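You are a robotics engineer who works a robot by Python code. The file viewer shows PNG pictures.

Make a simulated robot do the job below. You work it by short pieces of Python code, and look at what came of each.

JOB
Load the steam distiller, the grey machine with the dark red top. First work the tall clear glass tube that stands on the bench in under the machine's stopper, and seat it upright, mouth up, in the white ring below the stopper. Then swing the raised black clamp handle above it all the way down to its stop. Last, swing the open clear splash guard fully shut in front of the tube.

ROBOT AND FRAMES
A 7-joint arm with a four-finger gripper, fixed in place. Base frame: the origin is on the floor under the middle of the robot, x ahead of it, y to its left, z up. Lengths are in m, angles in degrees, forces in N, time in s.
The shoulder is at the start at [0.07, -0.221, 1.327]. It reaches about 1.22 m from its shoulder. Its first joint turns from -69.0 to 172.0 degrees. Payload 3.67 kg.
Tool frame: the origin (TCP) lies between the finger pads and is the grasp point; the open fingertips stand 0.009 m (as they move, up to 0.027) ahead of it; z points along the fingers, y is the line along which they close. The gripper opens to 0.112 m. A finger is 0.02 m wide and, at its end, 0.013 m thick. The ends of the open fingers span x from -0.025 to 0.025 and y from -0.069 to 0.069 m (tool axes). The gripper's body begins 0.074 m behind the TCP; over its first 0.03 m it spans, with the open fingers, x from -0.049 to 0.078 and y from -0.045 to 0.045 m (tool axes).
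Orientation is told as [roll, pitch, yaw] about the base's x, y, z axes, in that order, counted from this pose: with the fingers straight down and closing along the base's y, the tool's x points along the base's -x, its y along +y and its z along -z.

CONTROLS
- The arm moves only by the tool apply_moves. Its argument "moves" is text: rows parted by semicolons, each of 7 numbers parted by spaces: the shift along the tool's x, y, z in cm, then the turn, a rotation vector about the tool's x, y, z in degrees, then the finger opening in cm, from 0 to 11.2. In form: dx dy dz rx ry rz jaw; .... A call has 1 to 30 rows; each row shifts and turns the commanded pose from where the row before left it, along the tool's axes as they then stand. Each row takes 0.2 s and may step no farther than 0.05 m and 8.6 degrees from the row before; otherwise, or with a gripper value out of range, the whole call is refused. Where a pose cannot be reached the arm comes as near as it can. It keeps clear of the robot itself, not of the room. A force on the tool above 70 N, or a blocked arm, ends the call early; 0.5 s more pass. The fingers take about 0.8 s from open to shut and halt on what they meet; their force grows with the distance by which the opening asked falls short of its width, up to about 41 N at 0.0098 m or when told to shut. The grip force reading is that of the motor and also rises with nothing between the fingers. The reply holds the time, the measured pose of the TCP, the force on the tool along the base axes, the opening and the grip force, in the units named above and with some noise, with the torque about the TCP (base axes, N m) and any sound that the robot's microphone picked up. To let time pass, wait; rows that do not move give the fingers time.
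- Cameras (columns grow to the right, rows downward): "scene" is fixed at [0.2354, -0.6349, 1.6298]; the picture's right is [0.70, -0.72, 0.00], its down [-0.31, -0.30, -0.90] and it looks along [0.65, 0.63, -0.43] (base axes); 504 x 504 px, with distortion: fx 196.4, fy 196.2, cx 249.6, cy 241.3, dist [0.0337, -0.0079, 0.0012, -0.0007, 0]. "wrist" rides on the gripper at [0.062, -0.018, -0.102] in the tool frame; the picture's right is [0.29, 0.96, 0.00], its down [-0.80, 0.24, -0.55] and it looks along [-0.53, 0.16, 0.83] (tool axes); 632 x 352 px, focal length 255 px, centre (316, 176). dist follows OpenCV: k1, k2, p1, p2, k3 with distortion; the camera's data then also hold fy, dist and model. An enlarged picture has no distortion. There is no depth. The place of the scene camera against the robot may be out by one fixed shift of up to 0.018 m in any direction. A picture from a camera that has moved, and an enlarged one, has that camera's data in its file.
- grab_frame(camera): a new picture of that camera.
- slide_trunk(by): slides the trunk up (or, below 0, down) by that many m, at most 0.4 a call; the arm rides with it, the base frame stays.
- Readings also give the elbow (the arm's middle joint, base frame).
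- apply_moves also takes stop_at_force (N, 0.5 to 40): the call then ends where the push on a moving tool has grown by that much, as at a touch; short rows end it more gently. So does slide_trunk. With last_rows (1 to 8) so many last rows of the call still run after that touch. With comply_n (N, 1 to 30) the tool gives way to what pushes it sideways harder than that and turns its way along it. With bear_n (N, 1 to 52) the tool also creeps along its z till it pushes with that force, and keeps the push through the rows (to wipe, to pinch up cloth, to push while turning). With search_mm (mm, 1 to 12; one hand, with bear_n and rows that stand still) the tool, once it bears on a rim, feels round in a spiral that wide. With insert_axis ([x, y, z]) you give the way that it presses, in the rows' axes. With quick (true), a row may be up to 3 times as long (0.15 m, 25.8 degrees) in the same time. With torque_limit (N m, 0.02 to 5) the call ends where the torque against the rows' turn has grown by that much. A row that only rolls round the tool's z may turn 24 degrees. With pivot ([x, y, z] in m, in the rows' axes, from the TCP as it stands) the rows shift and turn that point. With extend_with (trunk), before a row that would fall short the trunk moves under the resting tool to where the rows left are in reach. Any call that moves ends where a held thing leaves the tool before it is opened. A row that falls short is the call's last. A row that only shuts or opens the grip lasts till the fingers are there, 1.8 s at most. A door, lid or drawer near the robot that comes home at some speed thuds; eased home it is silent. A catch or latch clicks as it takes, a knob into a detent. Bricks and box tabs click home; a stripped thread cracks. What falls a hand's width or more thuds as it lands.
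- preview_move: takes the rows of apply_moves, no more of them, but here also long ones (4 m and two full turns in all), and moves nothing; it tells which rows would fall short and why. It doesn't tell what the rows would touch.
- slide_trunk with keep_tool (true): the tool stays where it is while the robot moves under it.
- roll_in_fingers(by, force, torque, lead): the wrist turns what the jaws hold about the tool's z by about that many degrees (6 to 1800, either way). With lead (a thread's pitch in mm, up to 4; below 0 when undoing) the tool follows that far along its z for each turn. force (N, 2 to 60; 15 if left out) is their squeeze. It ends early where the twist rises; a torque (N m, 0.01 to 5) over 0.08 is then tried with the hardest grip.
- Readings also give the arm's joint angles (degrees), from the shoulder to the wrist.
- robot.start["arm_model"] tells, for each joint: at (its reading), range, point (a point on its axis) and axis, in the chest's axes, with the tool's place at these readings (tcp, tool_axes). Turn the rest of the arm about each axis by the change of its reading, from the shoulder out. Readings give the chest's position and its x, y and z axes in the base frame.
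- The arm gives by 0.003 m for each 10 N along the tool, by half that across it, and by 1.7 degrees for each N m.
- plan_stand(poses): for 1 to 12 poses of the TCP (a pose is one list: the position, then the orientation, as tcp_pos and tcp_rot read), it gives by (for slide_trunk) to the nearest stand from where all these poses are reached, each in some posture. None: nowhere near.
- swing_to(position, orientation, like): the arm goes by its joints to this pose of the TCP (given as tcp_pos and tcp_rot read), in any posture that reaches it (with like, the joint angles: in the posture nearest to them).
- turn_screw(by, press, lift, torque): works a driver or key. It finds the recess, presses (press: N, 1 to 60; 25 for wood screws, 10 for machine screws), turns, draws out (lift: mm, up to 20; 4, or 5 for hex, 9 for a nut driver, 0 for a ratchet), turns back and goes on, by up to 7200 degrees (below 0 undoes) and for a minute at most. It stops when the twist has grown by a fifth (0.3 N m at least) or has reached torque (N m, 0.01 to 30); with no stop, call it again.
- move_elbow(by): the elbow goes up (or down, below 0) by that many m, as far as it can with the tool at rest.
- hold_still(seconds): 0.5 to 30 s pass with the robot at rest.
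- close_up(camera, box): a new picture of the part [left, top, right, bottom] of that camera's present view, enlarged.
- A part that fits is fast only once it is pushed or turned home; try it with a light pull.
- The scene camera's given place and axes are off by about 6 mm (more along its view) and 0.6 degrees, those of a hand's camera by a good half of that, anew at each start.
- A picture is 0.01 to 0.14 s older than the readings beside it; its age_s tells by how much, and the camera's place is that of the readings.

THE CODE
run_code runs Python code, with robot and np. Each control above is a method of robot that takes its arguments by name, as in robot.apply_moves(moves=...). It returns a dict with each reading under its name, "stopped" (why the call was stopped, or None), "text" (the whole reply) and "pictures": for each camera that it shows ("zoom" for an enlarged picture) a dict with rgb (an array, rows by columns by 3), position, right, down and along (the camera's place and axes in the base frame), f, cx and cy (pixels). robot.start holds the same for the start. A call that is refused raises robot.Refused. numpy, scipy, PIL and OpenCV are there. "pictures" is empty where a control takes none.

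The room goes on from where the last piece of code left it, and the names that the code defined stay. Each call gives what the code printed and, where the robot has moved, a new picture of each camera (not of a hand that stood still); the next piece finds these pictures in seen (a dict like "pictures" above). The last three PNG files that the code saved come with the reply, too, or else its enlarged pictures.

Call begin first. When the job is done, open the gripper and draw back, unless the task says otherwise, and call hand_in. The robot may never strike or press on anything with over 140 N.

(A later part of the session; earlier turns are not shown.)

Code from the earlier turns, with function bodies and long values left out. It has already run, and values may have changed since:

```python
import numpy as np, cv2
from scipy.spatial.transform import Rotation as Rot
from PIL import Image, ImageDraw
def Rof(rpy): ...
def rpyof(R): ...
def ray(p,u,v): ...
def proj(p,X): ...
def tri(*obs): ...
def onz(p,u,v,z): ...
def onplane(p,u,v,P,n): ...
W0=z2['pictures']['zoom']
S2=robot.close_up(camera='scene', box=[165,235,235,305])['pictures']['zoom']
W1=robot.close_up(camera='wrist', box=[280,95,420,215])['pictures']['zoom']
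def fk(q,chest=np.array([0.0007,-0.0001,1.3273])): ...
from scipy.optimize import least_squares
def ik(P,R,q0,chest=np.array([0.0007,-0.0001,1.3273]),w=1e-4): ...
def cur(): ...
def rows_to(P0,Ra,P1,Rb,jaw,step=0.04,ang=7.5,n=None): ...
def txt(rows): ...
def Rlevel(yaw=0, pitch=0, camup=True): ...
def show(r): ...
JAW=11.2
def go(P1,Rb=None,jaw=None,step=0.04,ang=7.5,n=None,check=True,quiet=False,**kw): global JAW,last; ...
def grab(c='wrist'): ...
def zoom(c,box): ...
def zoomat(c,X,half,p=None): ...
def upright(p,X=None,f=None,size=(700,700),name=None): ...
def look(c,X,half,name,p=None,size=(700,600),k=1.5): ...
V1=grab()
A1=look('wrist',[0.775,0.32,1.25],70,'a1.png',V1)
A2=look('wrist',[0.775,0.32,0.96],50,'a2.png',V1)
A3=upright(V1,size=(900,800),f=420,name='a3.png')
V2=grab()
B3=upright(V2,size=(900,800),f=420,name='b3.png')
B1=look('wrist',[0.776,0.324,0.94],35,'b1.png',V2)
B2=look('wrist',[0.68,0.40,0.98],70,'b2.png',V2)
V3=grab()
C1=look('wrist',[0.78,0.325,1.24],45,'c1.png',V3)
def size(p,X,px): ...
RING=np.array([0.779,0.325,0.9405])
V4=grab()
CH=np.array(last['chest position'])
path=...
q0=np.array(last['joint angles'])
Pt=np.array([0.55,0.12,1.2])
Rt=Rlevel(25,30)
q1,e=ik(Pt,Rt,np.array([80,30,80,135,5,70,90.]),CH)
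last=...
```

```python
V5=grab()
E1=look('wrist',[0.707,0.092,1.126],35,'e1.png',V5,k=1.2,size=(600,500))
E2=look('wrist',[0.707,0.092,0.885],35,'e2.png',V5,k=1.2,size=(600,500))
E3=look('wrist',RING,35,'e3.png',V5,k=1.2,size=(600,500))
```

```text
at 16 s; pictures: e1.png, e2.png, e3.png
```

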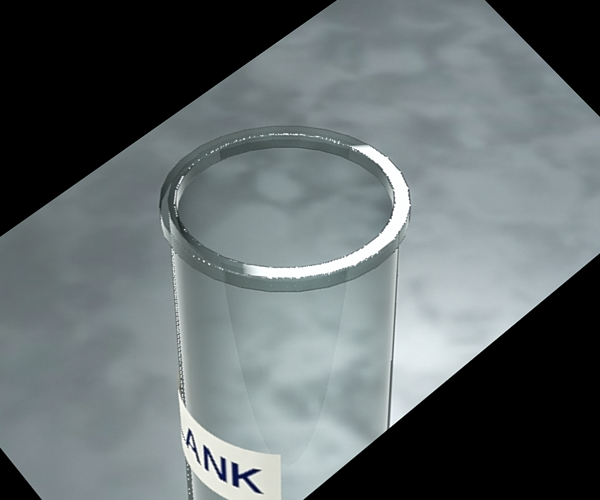

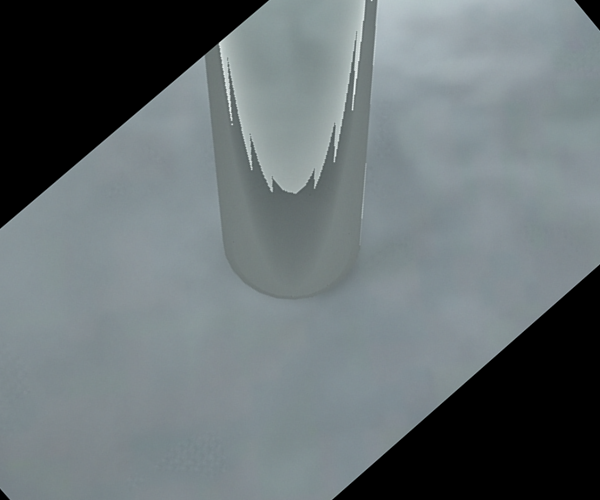

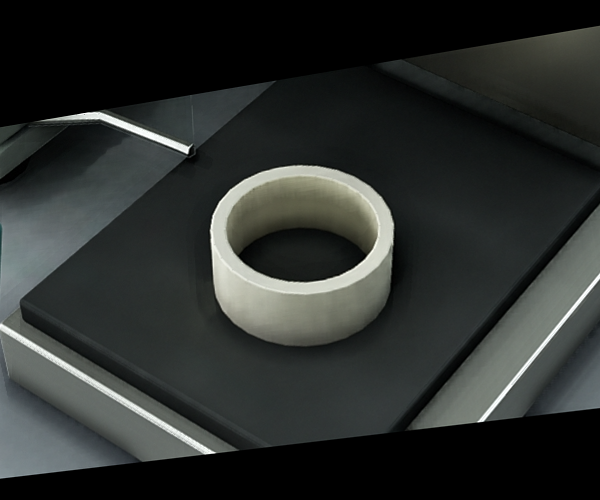

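```python
X,e=tri((E1,285,202),(A3,673,623),(W0,171,109)); print('top',X,e,size(E1,X,250),size(E1,X,226))
X,e=tri((E1,285,202),(S2,333,164)); print('top',X,e)
X,e=tri((E2,292,245),(S2,358,447)); print('bot',X,e,size(E2,X,138))
X,e=tri((E2,292,245),(W0,198,65)); print('bot',X,e,size(E2,X,138))
print('ring',tri((E3,302,228),(A2,344,320),(B1,354,292)), onz(E3,302,228,0.9405), size(E3,RING,184))
RG=Rlevel(25,20)
go(np.array([0.707,0.093,1.0])-0.12*RG[:,2],RG)
V6=grab()
F2=look('wrist',[0.707,0.092,0.885],45,'f2.png',V6,k=1.2,size=(600,500))
```

```text
top [0.7018 0.094  1.1365] [0.0039 0.0048 0.0012] 0.04406770019318333 0.03983720097463773
top [0.7104 0.0947 1.1364] [0.0014 0.0014]
bot [0.7081 0.0943 0.8893] [0.0012 0.0012] 0.042133450919543215
bot [0.6969 0.0943 0.9092] [0.0011 0.0011] 0.04008525186330006
ring (array([0.7849, 0.3279, 0.9388]), array([0.004 , 0.0033, 0.0009])) [0.7878 0.3307 0.9405] 0.06137364116085019
t 17.4 stopped None pos [0.6042, 0.0481, 1.0389] rot [0.7, 69.9, -154.3] F [-0.1, -0.5, -0.5] T [0.03, -0.01, -0.02] w 0.1123 ff 0.0 q [76.7, 36.9, 72.1, 136.4, -7.9, 76.0, 94.8] elbow [0.4938, -0.505, 1.2121]
   ["joints allow a turn about the tool's z of: [150.0, -200.0]"]
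at 17 s; pictures: scene, wrist, f2.png
```

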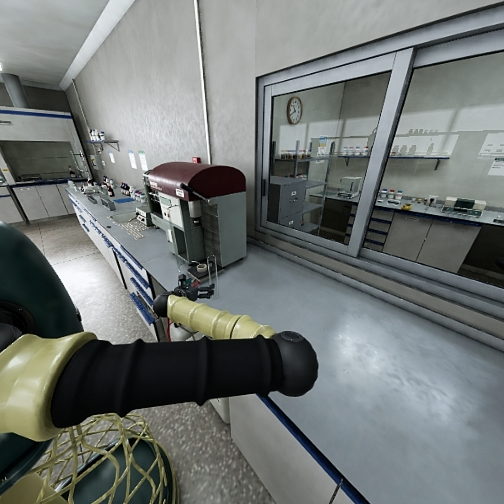

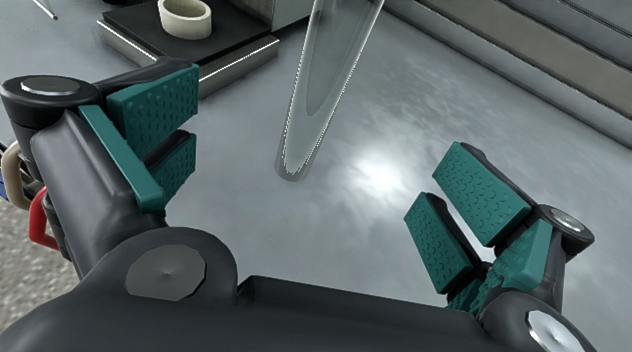

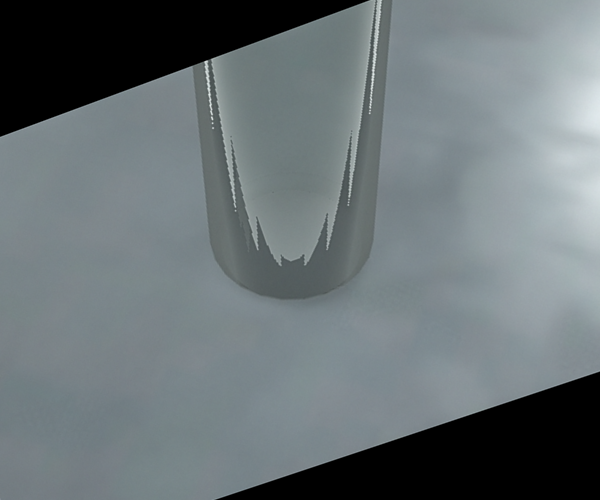

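```python
F3=look('wrist',RING,30,'f3.png',V6,k=1.2,size=(600,500))
```

```text
at 17 s; pictures: f3.png
```

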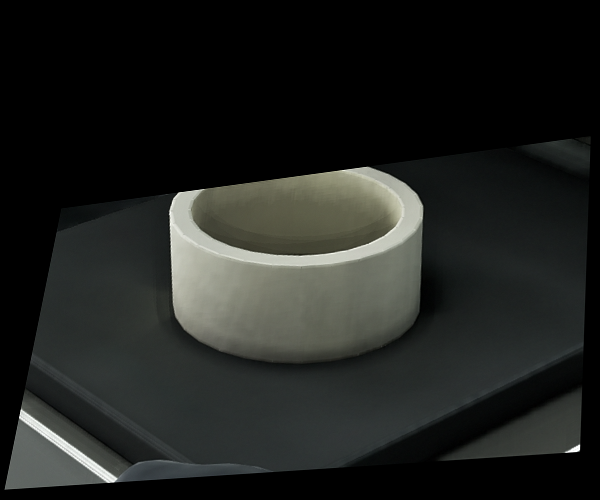

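```python
V0=robot.start['pictures']['wrist']
def camR(V): return np.c_[V['right'],V['down'],V['along']]
def fixray(p,V,u,v,c):
    o,d=ray(p,u,v); M=camR(V)
    return o+M@c[3:6], M@Rot.from_rotvec(c[:3]).as_matrix()@M.T@d
PTS={
'ring':[(W1,V0,227,112),(A2,V1,344,320),(B1,V2,354,292),(E3,V5,302,228),(F3,V6,296.5,210)],
'ginner':[(A2,V1,234,272),(W1,V0,275,138),(B2,V2,536,358),(E3,V5,192,150)],
'ginner2':[(A2,V1,155,254),(W1,V0,304,143),(B2,V2,466,342),(E3,V5,100,116)],
'trayFL':[(A2,V1,116,435),(B2,V2,391,452),(E3,V5,1,322),(W1,V0,307,65)],
'plateFL':[(A2,V1,133,416),(B2,V2,411,428),(E3,V5,21,301)],
'top':[(E1,V5,285,202),(A3,V1,673,623),(W0,V0,171,108)],
'bot':[(E2,V5,292,245),(F2,V6,292,243)],
'stop':[(C1,V3,342,377),(A1,V1,342,354)],
'trayFR':[(B3,V2,491,608),(W1,V0,183,29),(V5,V5,267,135)],
'trayBR':[(B3,V2,543,518),(A2,V1,584,271),(V5,V5,319,83),(V6,V6,279,40)],
}
def tric(obs,c):
    A=np.zeros((3,3));b=np.zeros(3);rs=[]
    for ob in obs:
        o,d=fixray(*ob,c); M=np.eye(3)-np.outer(d,d); A+=M; b+=M@o; rs.append((o,M))
    X=np.linalg.solve(A,b); return X,np.array([M@(X-o) for o,M in rs])
def res(c):
    out=[tric(o,c)[1].ravel()/0.001 for o in PTS.values()]
    out.append((tric(PTS['top'],c)[0]-tric(PTS['bot'],c)[0])[:2]/0.002)
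    out.append((tric(PTS['ring'],c)[0]-tric(PTS['stop'],c)[0])[:2]/0.002)
    return np.r_[np.concatenate(out),c[:3]/np.radians(0.4),c[3:]/0.003]
s=least_squares(res,np.zeros(6),x_scale=0.01); CAL=s.x; print(np.degrees(CAL[:3]),CAL[3:])
for k,o in PTS.items():
    X,e=tric(o,CAL); print(k,X,np.linalg.norm(e,axis=1)*1000)
```

```text
[-0.0312 -0.02    0.0235] [-0.0004  0.0029  0.0041]
ring [0.7803 0.3248 0.9452] [0.869  1.5728 0.5449 1.1302 1.0909]
ginner [0.8053 0.3933 0.925 ] [0.4194 0.7029 0.8854 0.7844]
ginner2 [0.8    0.4317 0.9253] [0.5359 1.5612 0.2349 1.0529]
trayFL [0.712  0.4033 0.9059] [0.3848 0.6974 0.7371 0.3162]
plateFL [0.7166 0.396  0.9179] [0.5518 0.9139 0.4862]
top [0.7081 0.0937 1.1308] [0.3912 0.7977 1.1604]
bot [0.7084 0.0934 0.8803] [0.3584 0.3584]
stop [0.7798 0.3268 1.2262] [1.2565 1.2565]
trayFR [0.7141 0.2493 0.9036] [0.6667 1.3012 0.9184]
trayBR [0.8903 0.2478 0.9081] [2.2603 0.2637 1.3673 1.1111]
at 17 s; pictures: none, as the robot has not moved
```

```python
def fixcam(V):
    q=dict(V); M=camR(V); M2=M@Rot.from_rotvec(CAL[:3]).as_matrix()
    q['position']=V['position']+M@CAL[3:]; q['right'],q['down'],q['along']=M2.T
    return q
def grab(c='wrist'):
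    p=robot.grab_frame(camera=c)['pictures'][c]
    return fixcam(p) if c=='wrist' else p
def zoom(c,box):
    p=robot.close_up(camera=c,box=[int(round(b)) for b in box])['pictures']['zoom']
    return fixcam(p) if c=='wrist' else p
TUBE=np.array([0.7083,0.0935,1.0]); RING=np.array([0.780,0.3255,0.945])
go(TUBE-0.04*RG[:,2],RG,step=0.02)
go(TUBE,RG,step=0.01,stop_at_force=4)
```

```text
t 18.9 stopped None pos [0.6762, 0.0743, 1.0153] rot [0.1, 70.2, -155.0] F [-0.1, -0.1, 0.3] T [0.01, -0.01, 0.02] w 0.1123 ff 0.0 q [76.8, 33.5, 73.1, 126.0, -7.1, 69.1, 96.1] elbow [0.5089, -0.48, 1.2076]
   ["joints allow a turn about the tool's z of: [150.0, -200.0]"]
t 21.0 stopped None pos [0.7067, 0.0944, 0.9993] rot [-0.7, 69.8, -155.7] F [-0.1, -0.2, 0.1] T [-0.02, -0.02, 0.04] w 0.1123 ff 0.1 q [76.4, 30.9, 73.5, 120.7, -6.3, 66.2, 96.6] elbow [0.5177, -0.4594, 1.2012]
   ["joints allow a turn about the tool's z of: [150.0, -190.0]"]
at 21 s; pictures: scene, wrist
```

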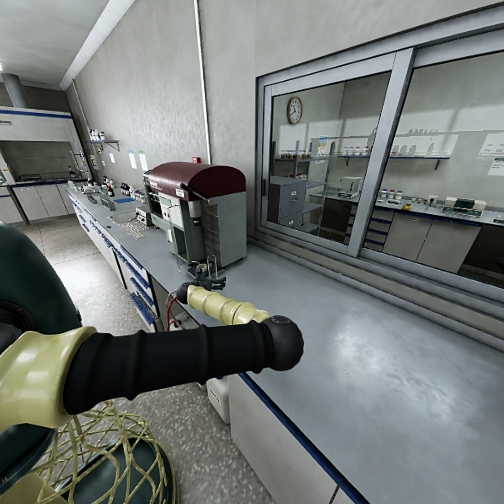

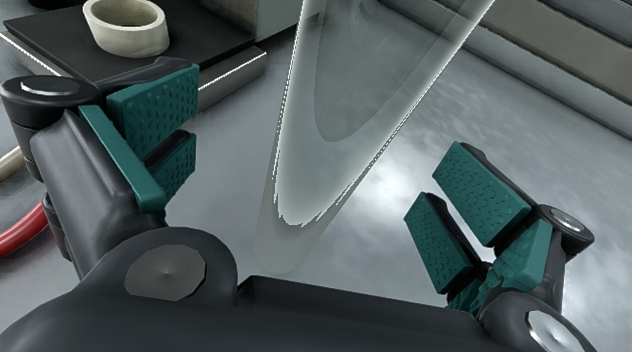

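```python
def mv(rows,quiet=False,**kw):
    global last,JAW
    last=robot.apply_moves(moves=txt(rows),**kw); JAW=rows[-1][6]
    if not quiet: show(last)
    return last
def circ(C,r,ax=(0,0,1),n=48):
    ax=np.array(ax,float); ax/=np.linalg.norm(ax); a=np.cross(ax,[0.3,0.9,0.1]); a/=np.linalg.norm(a); b=np.cross(ax,a)
    t=np.linspace(0,2*np.pi,n)[:,None]; return np.array(C)+r*(np.cos(t)*a+np.sin(t)*b)
def overlay(p,curves,name,s=2):
    im=Image.fromarray(p['rgb']).resize((p['rgb'].shape[1]*s,p['rgb'].shape[0]*s),Image.BICUBIC); d=ImageDraw.Draw(im)
    for c,col in curves:
        c=np.array(c); ok=((c-p['position'])@p['along'])>0.01
        uv=(proj(p,c[ok])+0.5)*s-0.5
        if len(uv)>1: d.line([tuple(x) for x in uv],fill=col,width=1)
    im.save(name)
mv([[0,0,0,0,0,0,6.2],[0,0,0,0,0,0,6.2]])
V=grab(); P,R=cur()
overlay(V,[(circ([0.7083,0.0935,z_],0.021),'red') for z_ in (0.88,0.94,1.0,1.03)]+[(circ(RING,0.0305),'red'),([P-0.03*R[:,1],P+0.03*R[:,1]],'yellow'),([P-0.03*R[:,0],P+0.03*R[:,0]],'yellow')],'o.png')
```

```text
t 21.9 stopped None pos [0.7058, 0.0939, 0.9987] rot [-0.7, 69.9, -155.9] F [0.1, -0.1, -0.5] T [0.01, -0.02, 0.01] w 0.0622 ff 0.0 q [76.4, 30.9, 73.4, 120.6, -6.4, 66.2, 96.7] elbow [0.5215, -0.4597, 1.2026]
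   ['mean force: [0.35, -0.11, 0.24]', "joints allow a turn about the tool's z of: [150.0, -190.0]"]
at 22 s; pictures: scene, wrist, o.png
```

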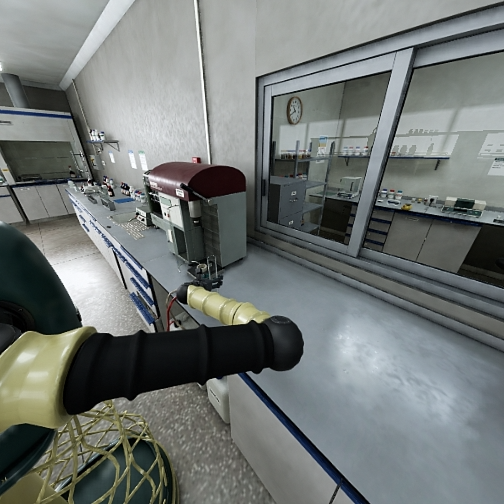

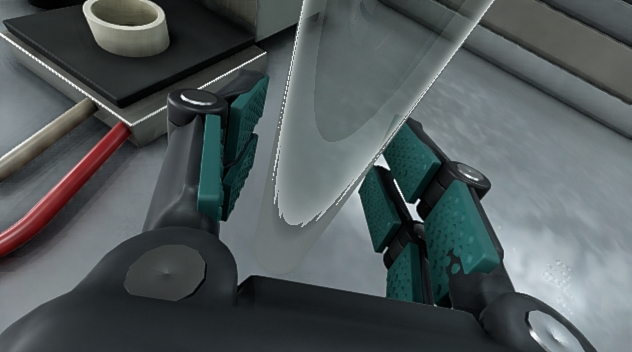

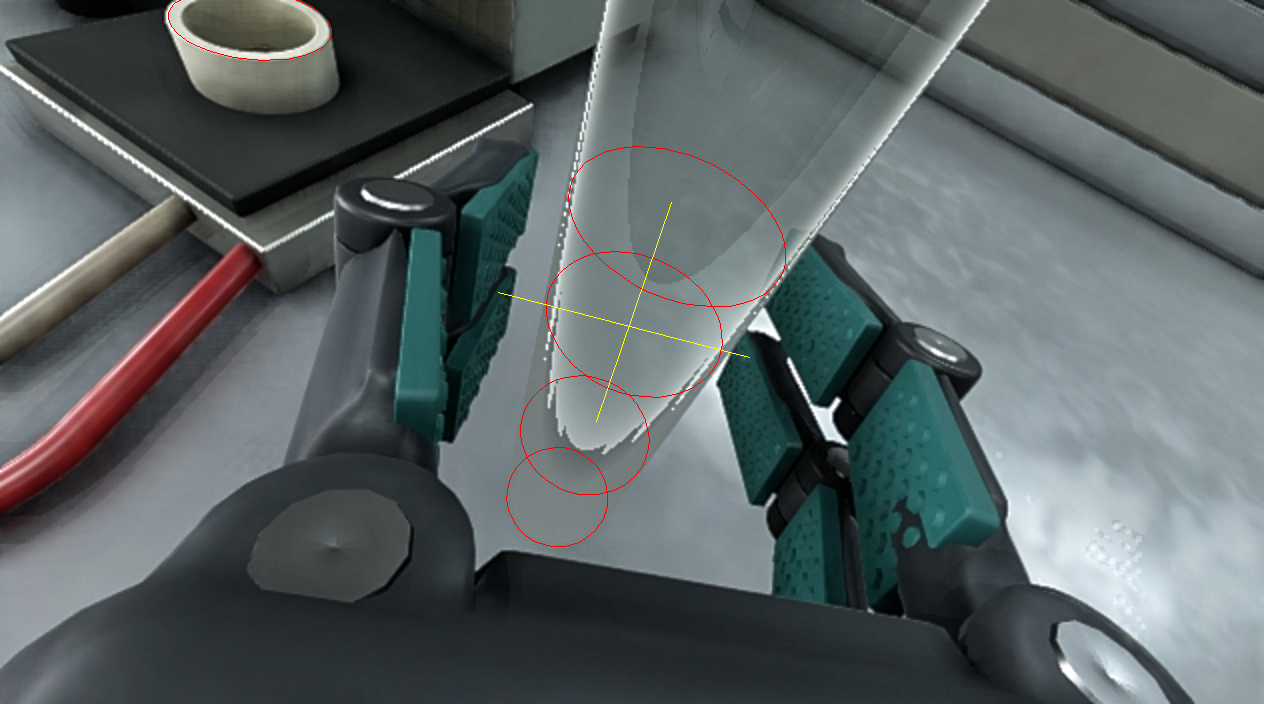

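```python
P,R=cur(); d=R.T@(TUBE-P)*100; print(d)
mv([[d[0],d[1],d[2],0,0,0,6.2],[0,0,0,0,0,0,5.4],[0,0,0,0,0,0,4.8]])
mv([[0,0,0,0,0,0,4.3],[0,0,0,0,0,0,3.9],[0,0,0,0,0,0,3.4],[0,0,0,0,0,0,3.4],[0,0,0,0,0,0,3.4]])
```

```text
[0.1949 0.1405 0.1526]
t 22.8 stopped None pos [0.7093, 0.093, 1.0001] rot [-0.9, 70.0, -155.9] F [0.8, 0.6, 0.0] T [0.02, -0.03, 0.01] w 0.0474 ff 0.0 q [76.0, 31.0, 74.1, 120.5, -6.2, 65.9, 96.1] elbow [0.5188, -0.458, 1.1981]
   ['mean force: [0.05, -0.62, 0.22]', "joints allow a turn about the tool's z of: [150.0, -190.0]"]
t 24.4 stopped None pos [0.7096, 0.0925, 1.0004] rot [-1.4, 69.9, -156.2] F [-0.3, 0.9, 0.4] T [0.01, 0.01, 0.06] w 0.0412 ff 27.2 q [76.0, 31.1, 74.2, 120.5, -6.1, 65.8, 96.1] elbow [0.5184, -0.4621, 1.1999]
   ['mean force: [-0.1, 0.35, 0.1]', "joints allow a turn about the tool's z of: [150.0, -190.0]"]
at 24 s; pictures: scene, wrist
```

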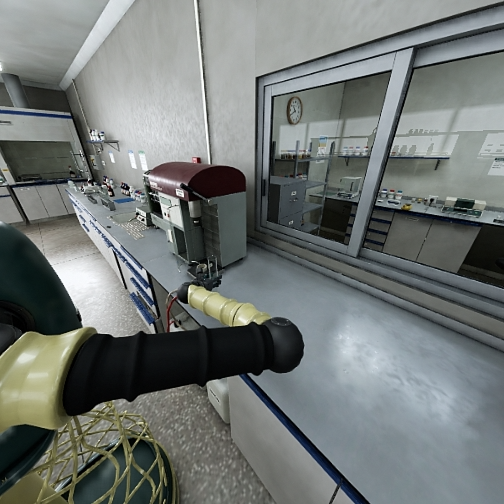

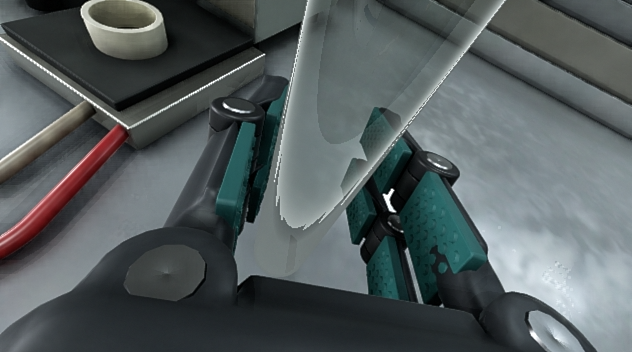

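```python
PG,RGm=cur()
TB=RGm.T@(np.array([0.7083,0.0935,0.880])-PG); TA=RGm.T@np.array([0,0,1.])
print(TB,TA)
go(PG+[0,0,0.08],RGm,step=0.015)
last=robot.hold_still(seconds=0.6); show(last)
def tubecurves(P,R,col='red'):
    B=P+R@TB; A=R@TA
    return [(circ(B+A*s,0.021,A),col) for s in (0,0.12,0.25)]
P,R=cur(); V=grab()
overlay(V,tubecurves(P,R)+[(circ(RING,0.0305),'red')],'o.png')
Z=zoom('scene',[175,225,245,295])
```

```text
[-0.1133 -0.0004  0.0407] [ 0.9391 -0.0084 -0.3436]
t 26.1 stopped None pos [0.7094, 0.0951, 1.0823] rot [-1.1, 69.7, -156.2] F [0.0, 0.0, -1.1] T [0.01, 0.02, -0.01] w 0.0412 ff 27.2 q [82.3, 31.7, 77.1, 124.6, 2.7, 67.9, 93.2] elbow [0.5259, -0.4655, 1.2518]
   ["joints allow a turn about the tool's z of: [150.0, -190.0]"]
t 26.7 stopped None pos [0.7097, 0.0948, 1.0819] rot [-1.1, 69.7, -156.2] F [-0.4, -0.6, -1.9] T [-0.04, -0.02, -0.01] w 0.0412 ff 27.1 q [82.3, 31.7, 77.1, 124.6, 2.6, 67.9, 93.3] elbow [0.5268, -0.4649, 1.2505]
   ['mean force: [0.11, -0.01, -1.14]']
at 27 s; pictures: scene, wrist, o.png
```

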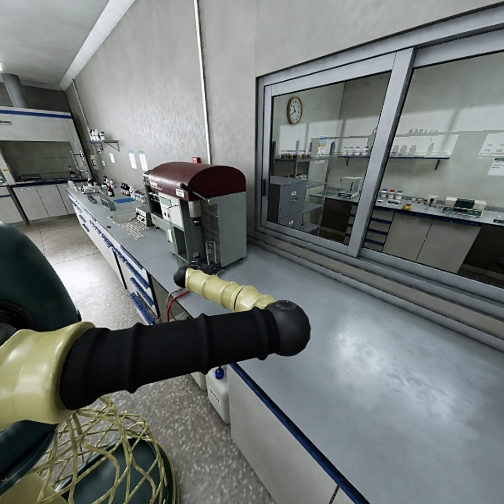

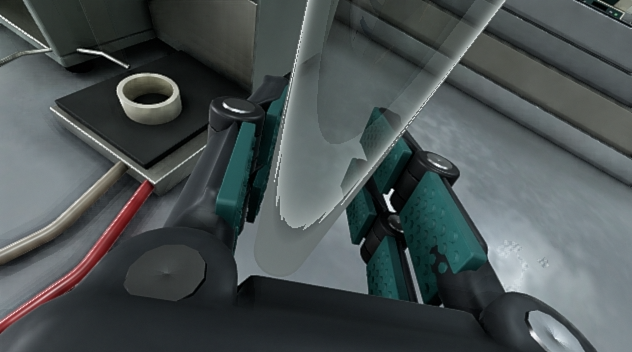

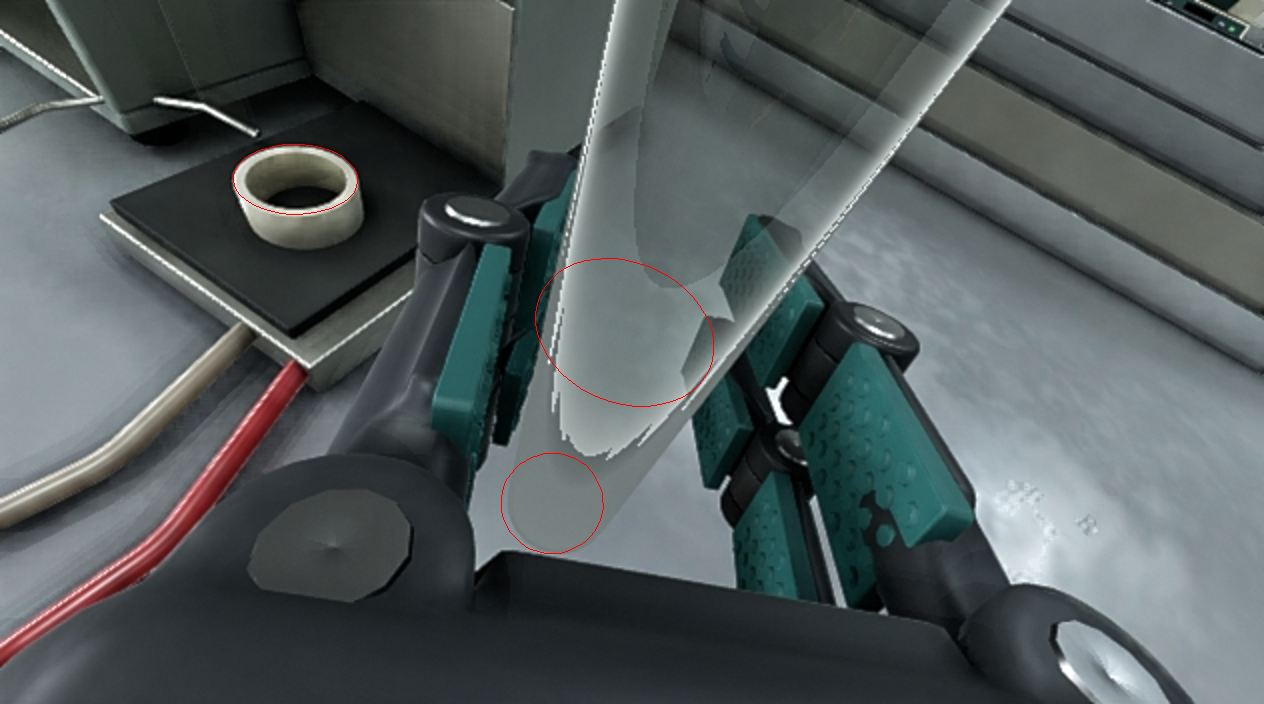

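```python
TB=TB+np.array([0,0.0014,0.0]); TA=np.array([0.9391,-0.004,-0.3436]); TA/=np.linalg.norm(TA)
def Rup(R):
    a=R@TA; v=np.cross(a,[0,0,1]); return Rot.from_rotvec(v).as_matrix()@R
RI=Rup(Rlevel(25,20))
def foot_to(B,R=None,**kw):
    R=RI if R is None else R
    return go(np.array(B)-R@TB,R,**kw)
h=np.array([np.cos(np.radians(25)),np.sin(np.radians(25)),0])
foot_to(RING+[0,0,0.015]-0.07*h,step=0.02)
P,R=cur(); V=grab(); print('foot',P+R@TB,R@TA)
overlay(V,tubecurves(P,R)+[(circ(RING,0.0305),'yellow')],'o.png')
Z=zoom('scene',[165,205,245,285]); Image.fromarray(Z['rgb']).save('z.png')
```

```text
t 29.3 stopped None pos [0.7166, 0.2989, 1.078] rot [0.4, 70.0, -154.8] F [-0.6, 0.5, -0.9] T [-0.02, 0.0, -0.02] w 0.0412 ff 26.7 q [80.8, 8.4, 79.5, 107.5, 6.2, 74.2, 93.2] elbow [0.5818, -0.2631, 1.2337]
   ["joints allow a turn about the tool's z of: [140.0, -140.0]"]
foot [0.7166 0.2975 0.9576] [-0.0042  0.0051  1.    ]
at 29 s; pictures: scene, wrist, o.png, z.png
```

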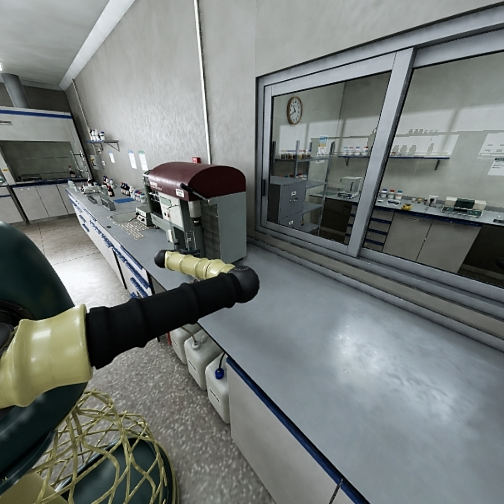

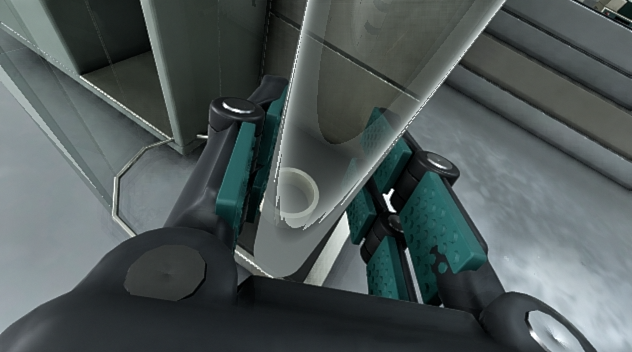

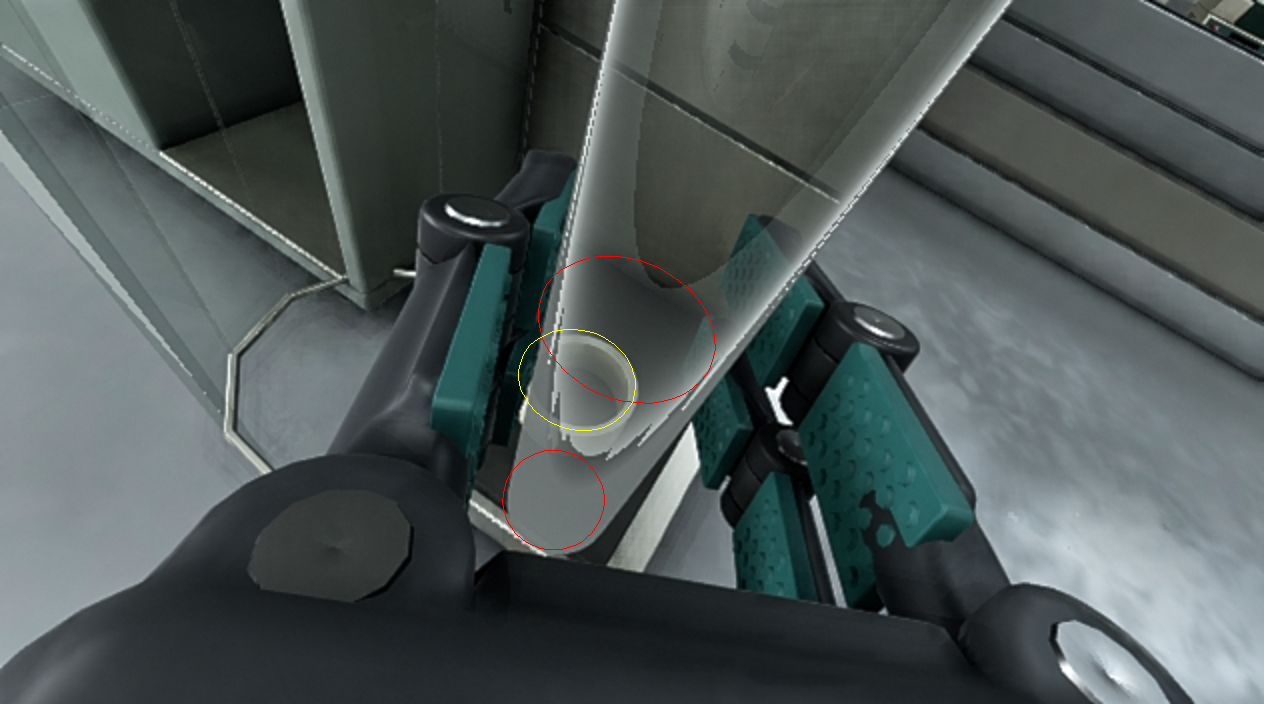

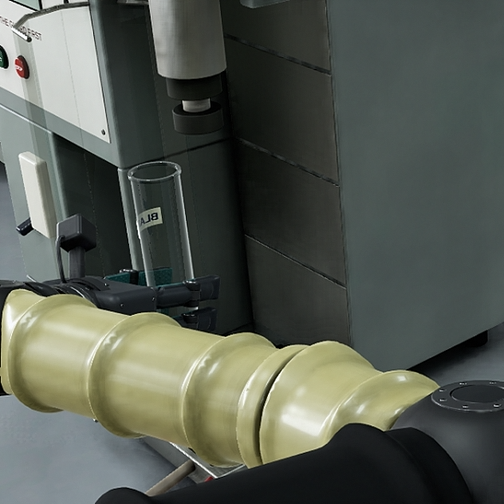

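```python
print('top model',proj(Z,P+R@(TB+0.25*TA)),'seen',(155,171)); print('stopper model',proj(Z,[0.78,0.3265,1.226]),'seen',(198,125))
foot_to(RING+[0,0,0.014],step=0.01,stop_at_force=3)
P,R=cur(); V=grab(); print('foot',P+R@TB,R@TA)
Zw=zoomat('wrist',RING,55,V)
overlay(Zw,tubecurves(P,R)+[(circ(RING,0.0305),'yellow'),(circ(RING,0.0253),'yellow')],'o.png')
Z=zoom('scene',[165,205,245,285]); Image.fromarray(Z['rgb']).save('z.png')
```

```text
top model [150.1199 179.062 ] seen (155, 171)
stopper model [194.9573 132.5484] seen (198, 125)
t 32.6 stopped None pos [0.7807, 0.3245, 1.081] rot [-1.2, 69.9, -155.8] F [0.1, 0.1, -1.4] T [-0.02, 0.02, 0.01] w 0.0412 ff 27.6 q [81.5, 6.0, 80.6, 97.9, 8.3, 66.3, 91.5] elbow [0.5835, -0.2402, 1.2378]
   ["joints allow a turn about the tool's z of: [140.0, -140.0]"]
foot [0.7801 0.3241 0.9606] [ 0.0014 -0.0029  1.    ]
at 33 s; pictures: scene, wrist, o.png, z.png
```

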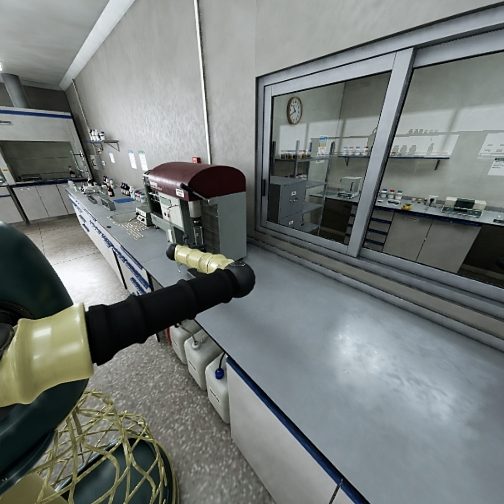

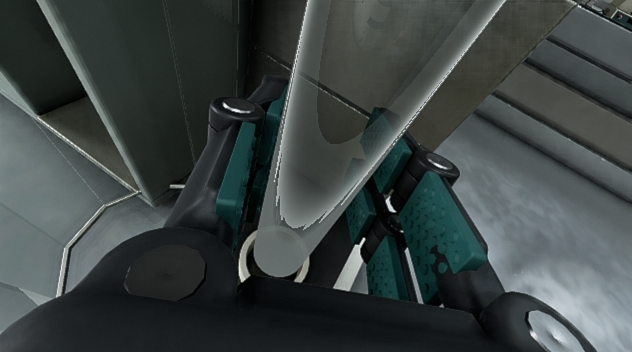

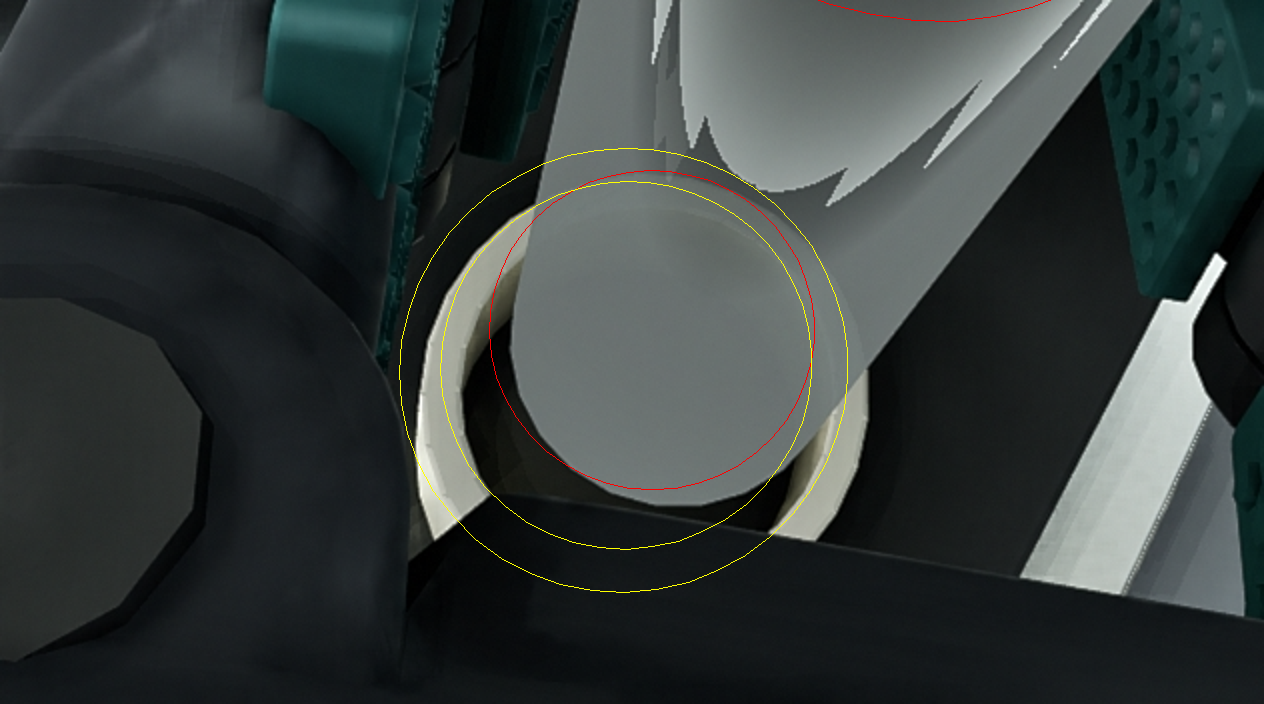

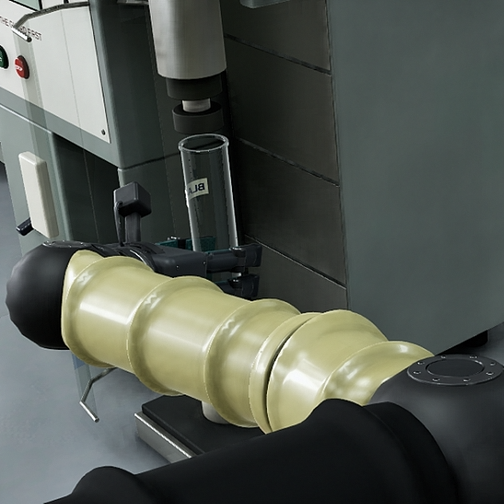

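```python
fo=onz(Zw,680/2,343/2,0.9606); ri=onz(Zw,643/2,401/2,0.945); print(fo,ri,ri-fo)
def shift(d,n=1,jaw=None,**kw):
    P,R=cur(); dd=R.T@np.array(d,float)*100/n
    return mv([[*dd,0,0,0,JAW if jaw is None else jaw]]*n,**kw)
shift([*(ri-fo)[:2],-0.009],n=3,stop_at_force=3)
P,R=cur(); V=grab(); print('foot',P+R@TB,R@TA)
Zw=zoomat('wrist',RING,55,V)
overlay(Zw,[],'o.png')
```

```text
[0.7796 0.3199 0.9606] [0.7757 0.3204 0.945 ] [-0.0039  0.0005 -0.0156]
t 33.6 stopped None pos [0.7769, 0.3231, 1.0724] rot [-1.1, 69.9, -155.8] F [0.6, -0.6, -0.7] T [-0.03, -0.02, -0.02] w 0.0412 ff 27.2 q [80.9, 5.9, 80.1, 97.9, 7.5, 66.5, 92.0] elbow [0.5822, -0.238, 1.2337]
   ["joints allow a turn about the tool's z of: [140.0, -140.0]"]
foot [0.7763 0.3226 0.952 ] [ 0.0011 -0.0024  1.    ]
at 34 s; pictures: scene, wrist, o.png
```

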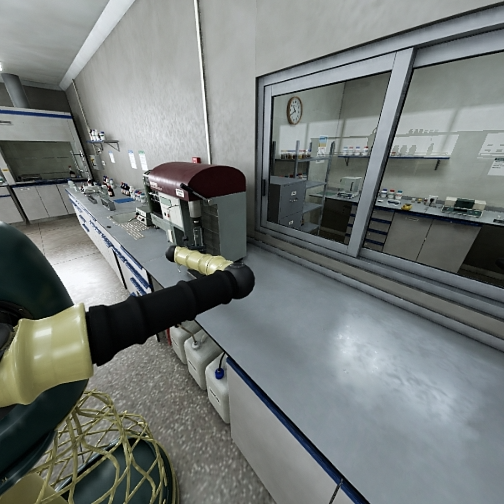

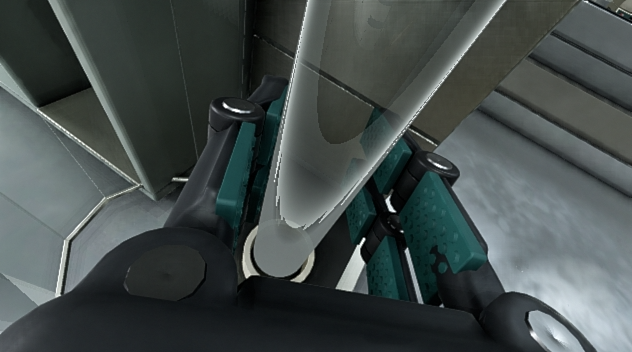

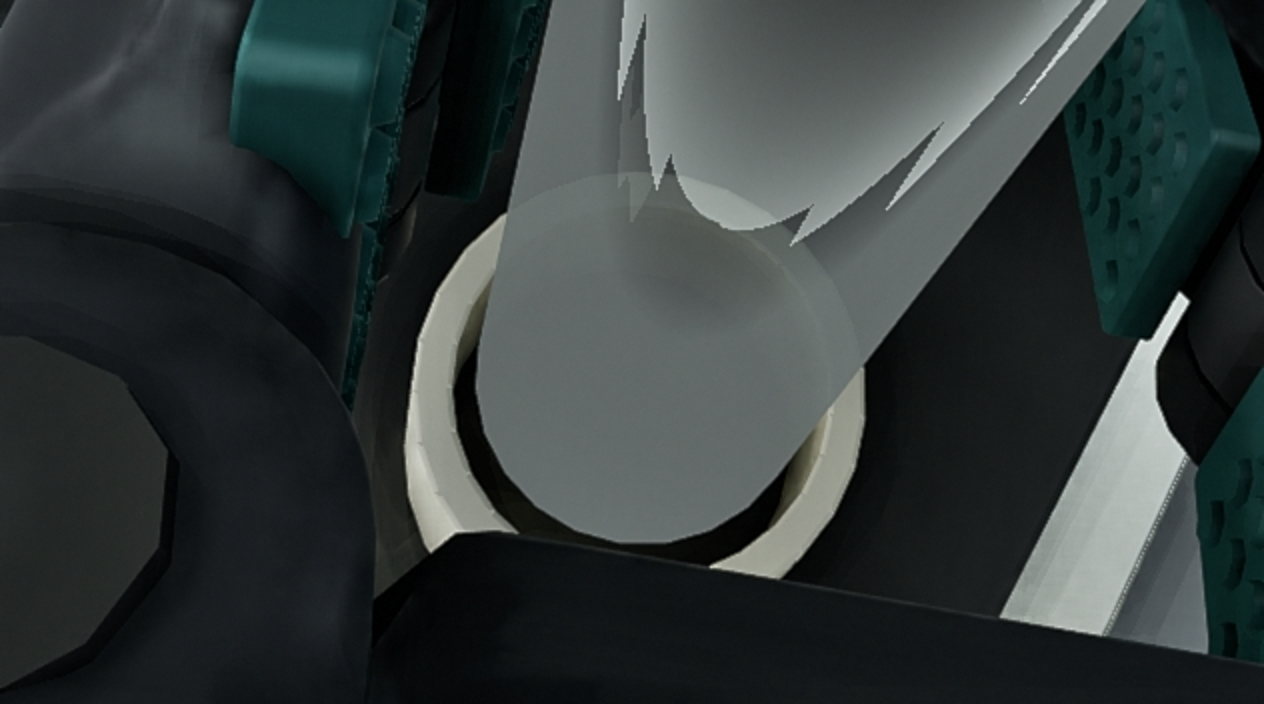

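```python
shift([0,0,-0.040],n=20,stop_at_force=2.5)
P,R=cur(); V=grab(); print('foot',P+R@TB,R@TA)
last=robot.hold_still(seconds=0.6); show(last)
Zw=zoomat('wrist',RING,55,V)
overlay(Zw,[],'o.png',s=1)
Z=zoom('scene',[165,205,245,285]); Image.fromarray(Z['rgb']).save('z.png')
```

```text
t 37.6 stopped stopped in row 17: the force on the tool changed by as much as was asked; the commanded pose now lies on the row's line, as far along as the tool got pos [0.7763, 0.3247, 1.0411] rot [-0.9, 70.0, -155.5] F [0.7, -1.7, -2.2] T [-0.03, -0.06, -0.01] w 0.0412 ff 27.8 q [78.9, 5.6, 78.8, 96.6, 4.6, 65.8, 93.3] elbow [0.5789, -0.2353, 1.213]
   ["joints allow a turn about the tool's z of: [140.0, -140.0]", "stopped in row 17: the force on the tool changed by as much as was asked; the commanded pose now lies on the row's line, as far along as the tool got"]
foot [0.7759 0.3242 0.9207] [-0.001 -0.002  1.   ]
t 38.2 stopped None pos [0.7763, 0.3247, 1.0412] rot [-0.9, 70.0, -155.5] F [0.7, 0.7, -0.6] T [-0.03, -0.04, 0.02] w 0.0412 ff 27.4 q [78.9, 5.6, 78.8, 96.6, 4.6, 65.8, 93.3] elbow [0.5789, -0.2353, 1.213]
   ['mean force: [0.58, -0.25, -1.38]']
at 38 s; pictures: scene, wrist, o.png, z.png
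```

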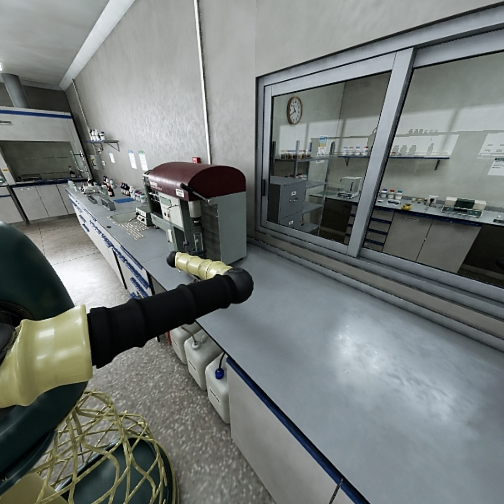

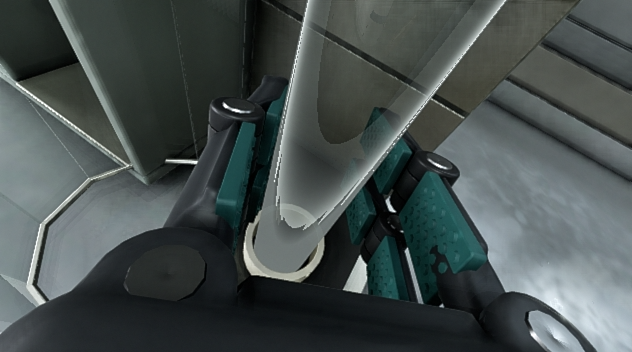

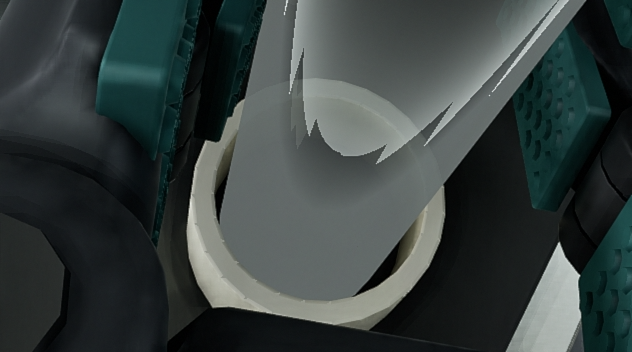

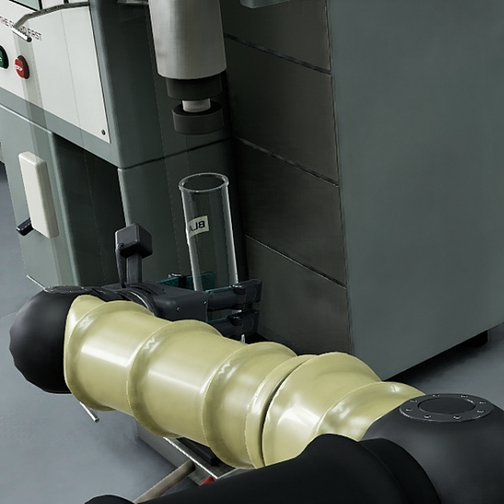

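```python
shift([0.0015,0,-0.001],n=2)
last=robot.hold_still(seconds=0.6); show(last)
shift([0,0,-0.008],n=8,stop_at_force=4)
last=robot.hold_still(seconds=0.6); show(last)
P,R=cur(); V=grab(); print('foot',P+R@TB,R@TA)
Zw=zoomat('wrist',RING,55,V)
overlay(Zw,[],'o.png',s=1)
```

```text
t 38.9 stopped None pos [0.7773, 0.3257, 1.0419] rot [-1.0, 69.9, -155.7] F [0.5, 0.6, -0.7] T [-0.02, 0.01, -0.02] w 0.0412 ff 27.3 q [78.9, 5.5, 78.8, 96.4, 4.7, 65.6, 93.3] elbow [0.5789, -0.2353, 1.213]
   ["joints allow a turn about the tool's z of: [140.0, -140.0]"]
t 39.5 stopped None pos [0.7772, 0.3256, 1.042] rot [-1.1, 70.0, -155.7] F [0.2, -0.1, -2.0] T [0.02, 0.01, 0.0] w 0.0412 ff 26.9 q [78.9, 5.5, 78.8, 96.4, 4.7, 65.6, 93.3] elbow [0.5789, -0.2353, 1.213]
   ['mean force: [-0.1, -0.09, -1.03]']
t 40.6 stopped stopped in row 3: the force on the tool changed by as much as was asked; the commanded pose now lies on the row's line, as far along as the tool got pos [0.7774, 0.3255, 1.0415] rot [-1.1, 70.0, -155.7] F [0.0, 0.3, 1.3] T [-0.03, 0.02, -0.01] w 0.0412 ff 26.8 q [78.9, 5.5, 78.8, 96.3, 4.7, 65.5, 93.3] elbow [0.5789, -0.2353, 1.213]
   ["joints allow a turn about the tool's z of: [140.0, -140.0]", "stopped in row 3: the force on the tool changed by as much as was asked; the commanded pose now lies on the row's line, as far along as the tool got"]
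t 41.2 stopped None pos [0.777, 0.3259, 1.0415] rot [-0.7, 70.0, -155.5] F [0.5, -0.3, 0.6] T [-0.03, -0.02, -0.02] w 0.0412 ff 28.0 q [78.9, 5.4, 78.8, 96.3, 4.7, 65.6, 93.3] elbow [0.5782, -0.2367, 1.2122]
   ['mean force: [0.03, -0.27, 0.95]']
foot [0.7767 0.3253 0.9211] [-0.0015 -0.0009  1.    ]
at 41 s; pictures: scene, wrist, o.png
```

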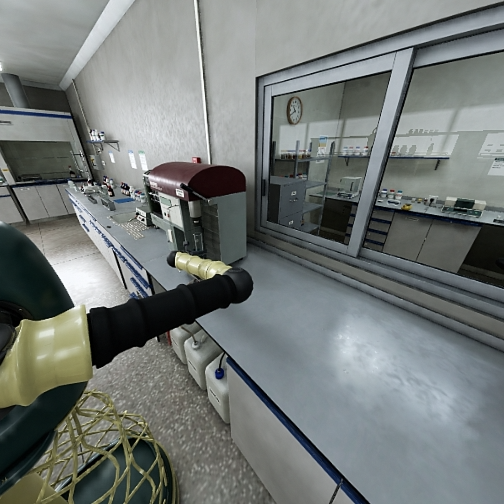

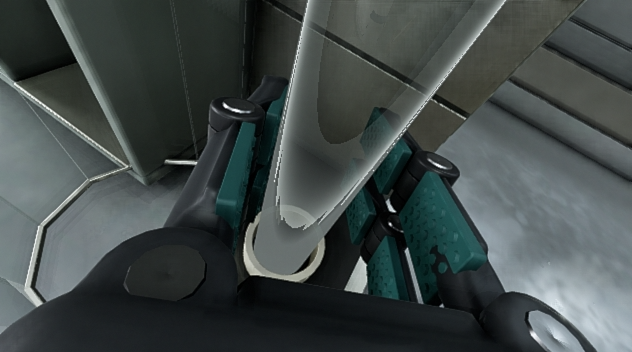

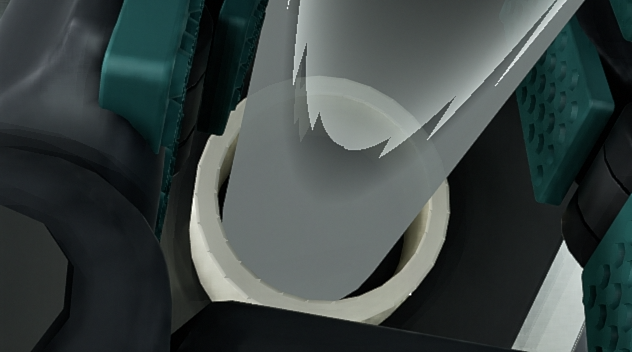

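```python
mv([[0,0,0,0,0,0,4.0],[0,0,0,0,0,0,4.6],[0,0,0,0,0,0,5.4],[0,0,0,0,0,0,6.6],[0,0,0,0,0,0,6.6]])
shift(-0.06*h,n=5,stop_at_force=3)
P,R=cur()
go(P-0.12*h+[0,0,0.06],Rlevel(25,5),jaw=11.2,step=0.02)
V=grab()
G1=upright(V,size=(900,800),f=400,name='g1.png')
Z=zoom('scene',[165,205,245,285]); Image.fromarray(Z['rgb']).save('z.png')
```

```text
t 42.5 stopped None pos [0.7772, 0.3262, 1.0416] rot [-0.8, 69.9, -155.5] F [0.3, 0.1, 0.1] T [-0.02, 0.03, 0.03] w 0.0656 ff 0.1 q [78.9, 5.4, 78.8, 96.3, 4.8, 65.6, 93.2] elbow [0.5782, -0.2367, 1.2122]
   ['mean force: [0.12, 0.03, 0.37]', "joints allow a turn about the tool's z of: [140.0, -140.0]"]
t 45.4 stopped None pos [0.7226, 0.3006, 1.0415] rot [-0.8, 69.9, -155.5] F [1.0, -0.4, -0.7] T [-0.02, 0.0, 0.01] w 0.0656 ff 0.1 q [78.4, 8.1, 78.0, 105.1, 3.2, 71.7, 94.4] elbow [0.5783, -0.2608, 1.2076]
   ["joints allow a turn about the tool's z of: [140.0, -140.0]"]
t 47.3 stopped None pos [0.6152, 0.248, 1.102] rot [-1.6, 85.2, -156.4] F [-0.3, -0.3, 0.4] T [-0.01, -0.02, 0.03] w 0.1118 ff 0.0 q [77.8, 11.8, 74.6, 122.2, -15.4, 87.6, 98.3] elbow [0.5743, -0.2948, 1.2043]
   ["joints allow a turn about the tool's z of: [140.0, -150.0]"]
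at 47 s; pictures: scene, wrist, g1.png, z.png
```

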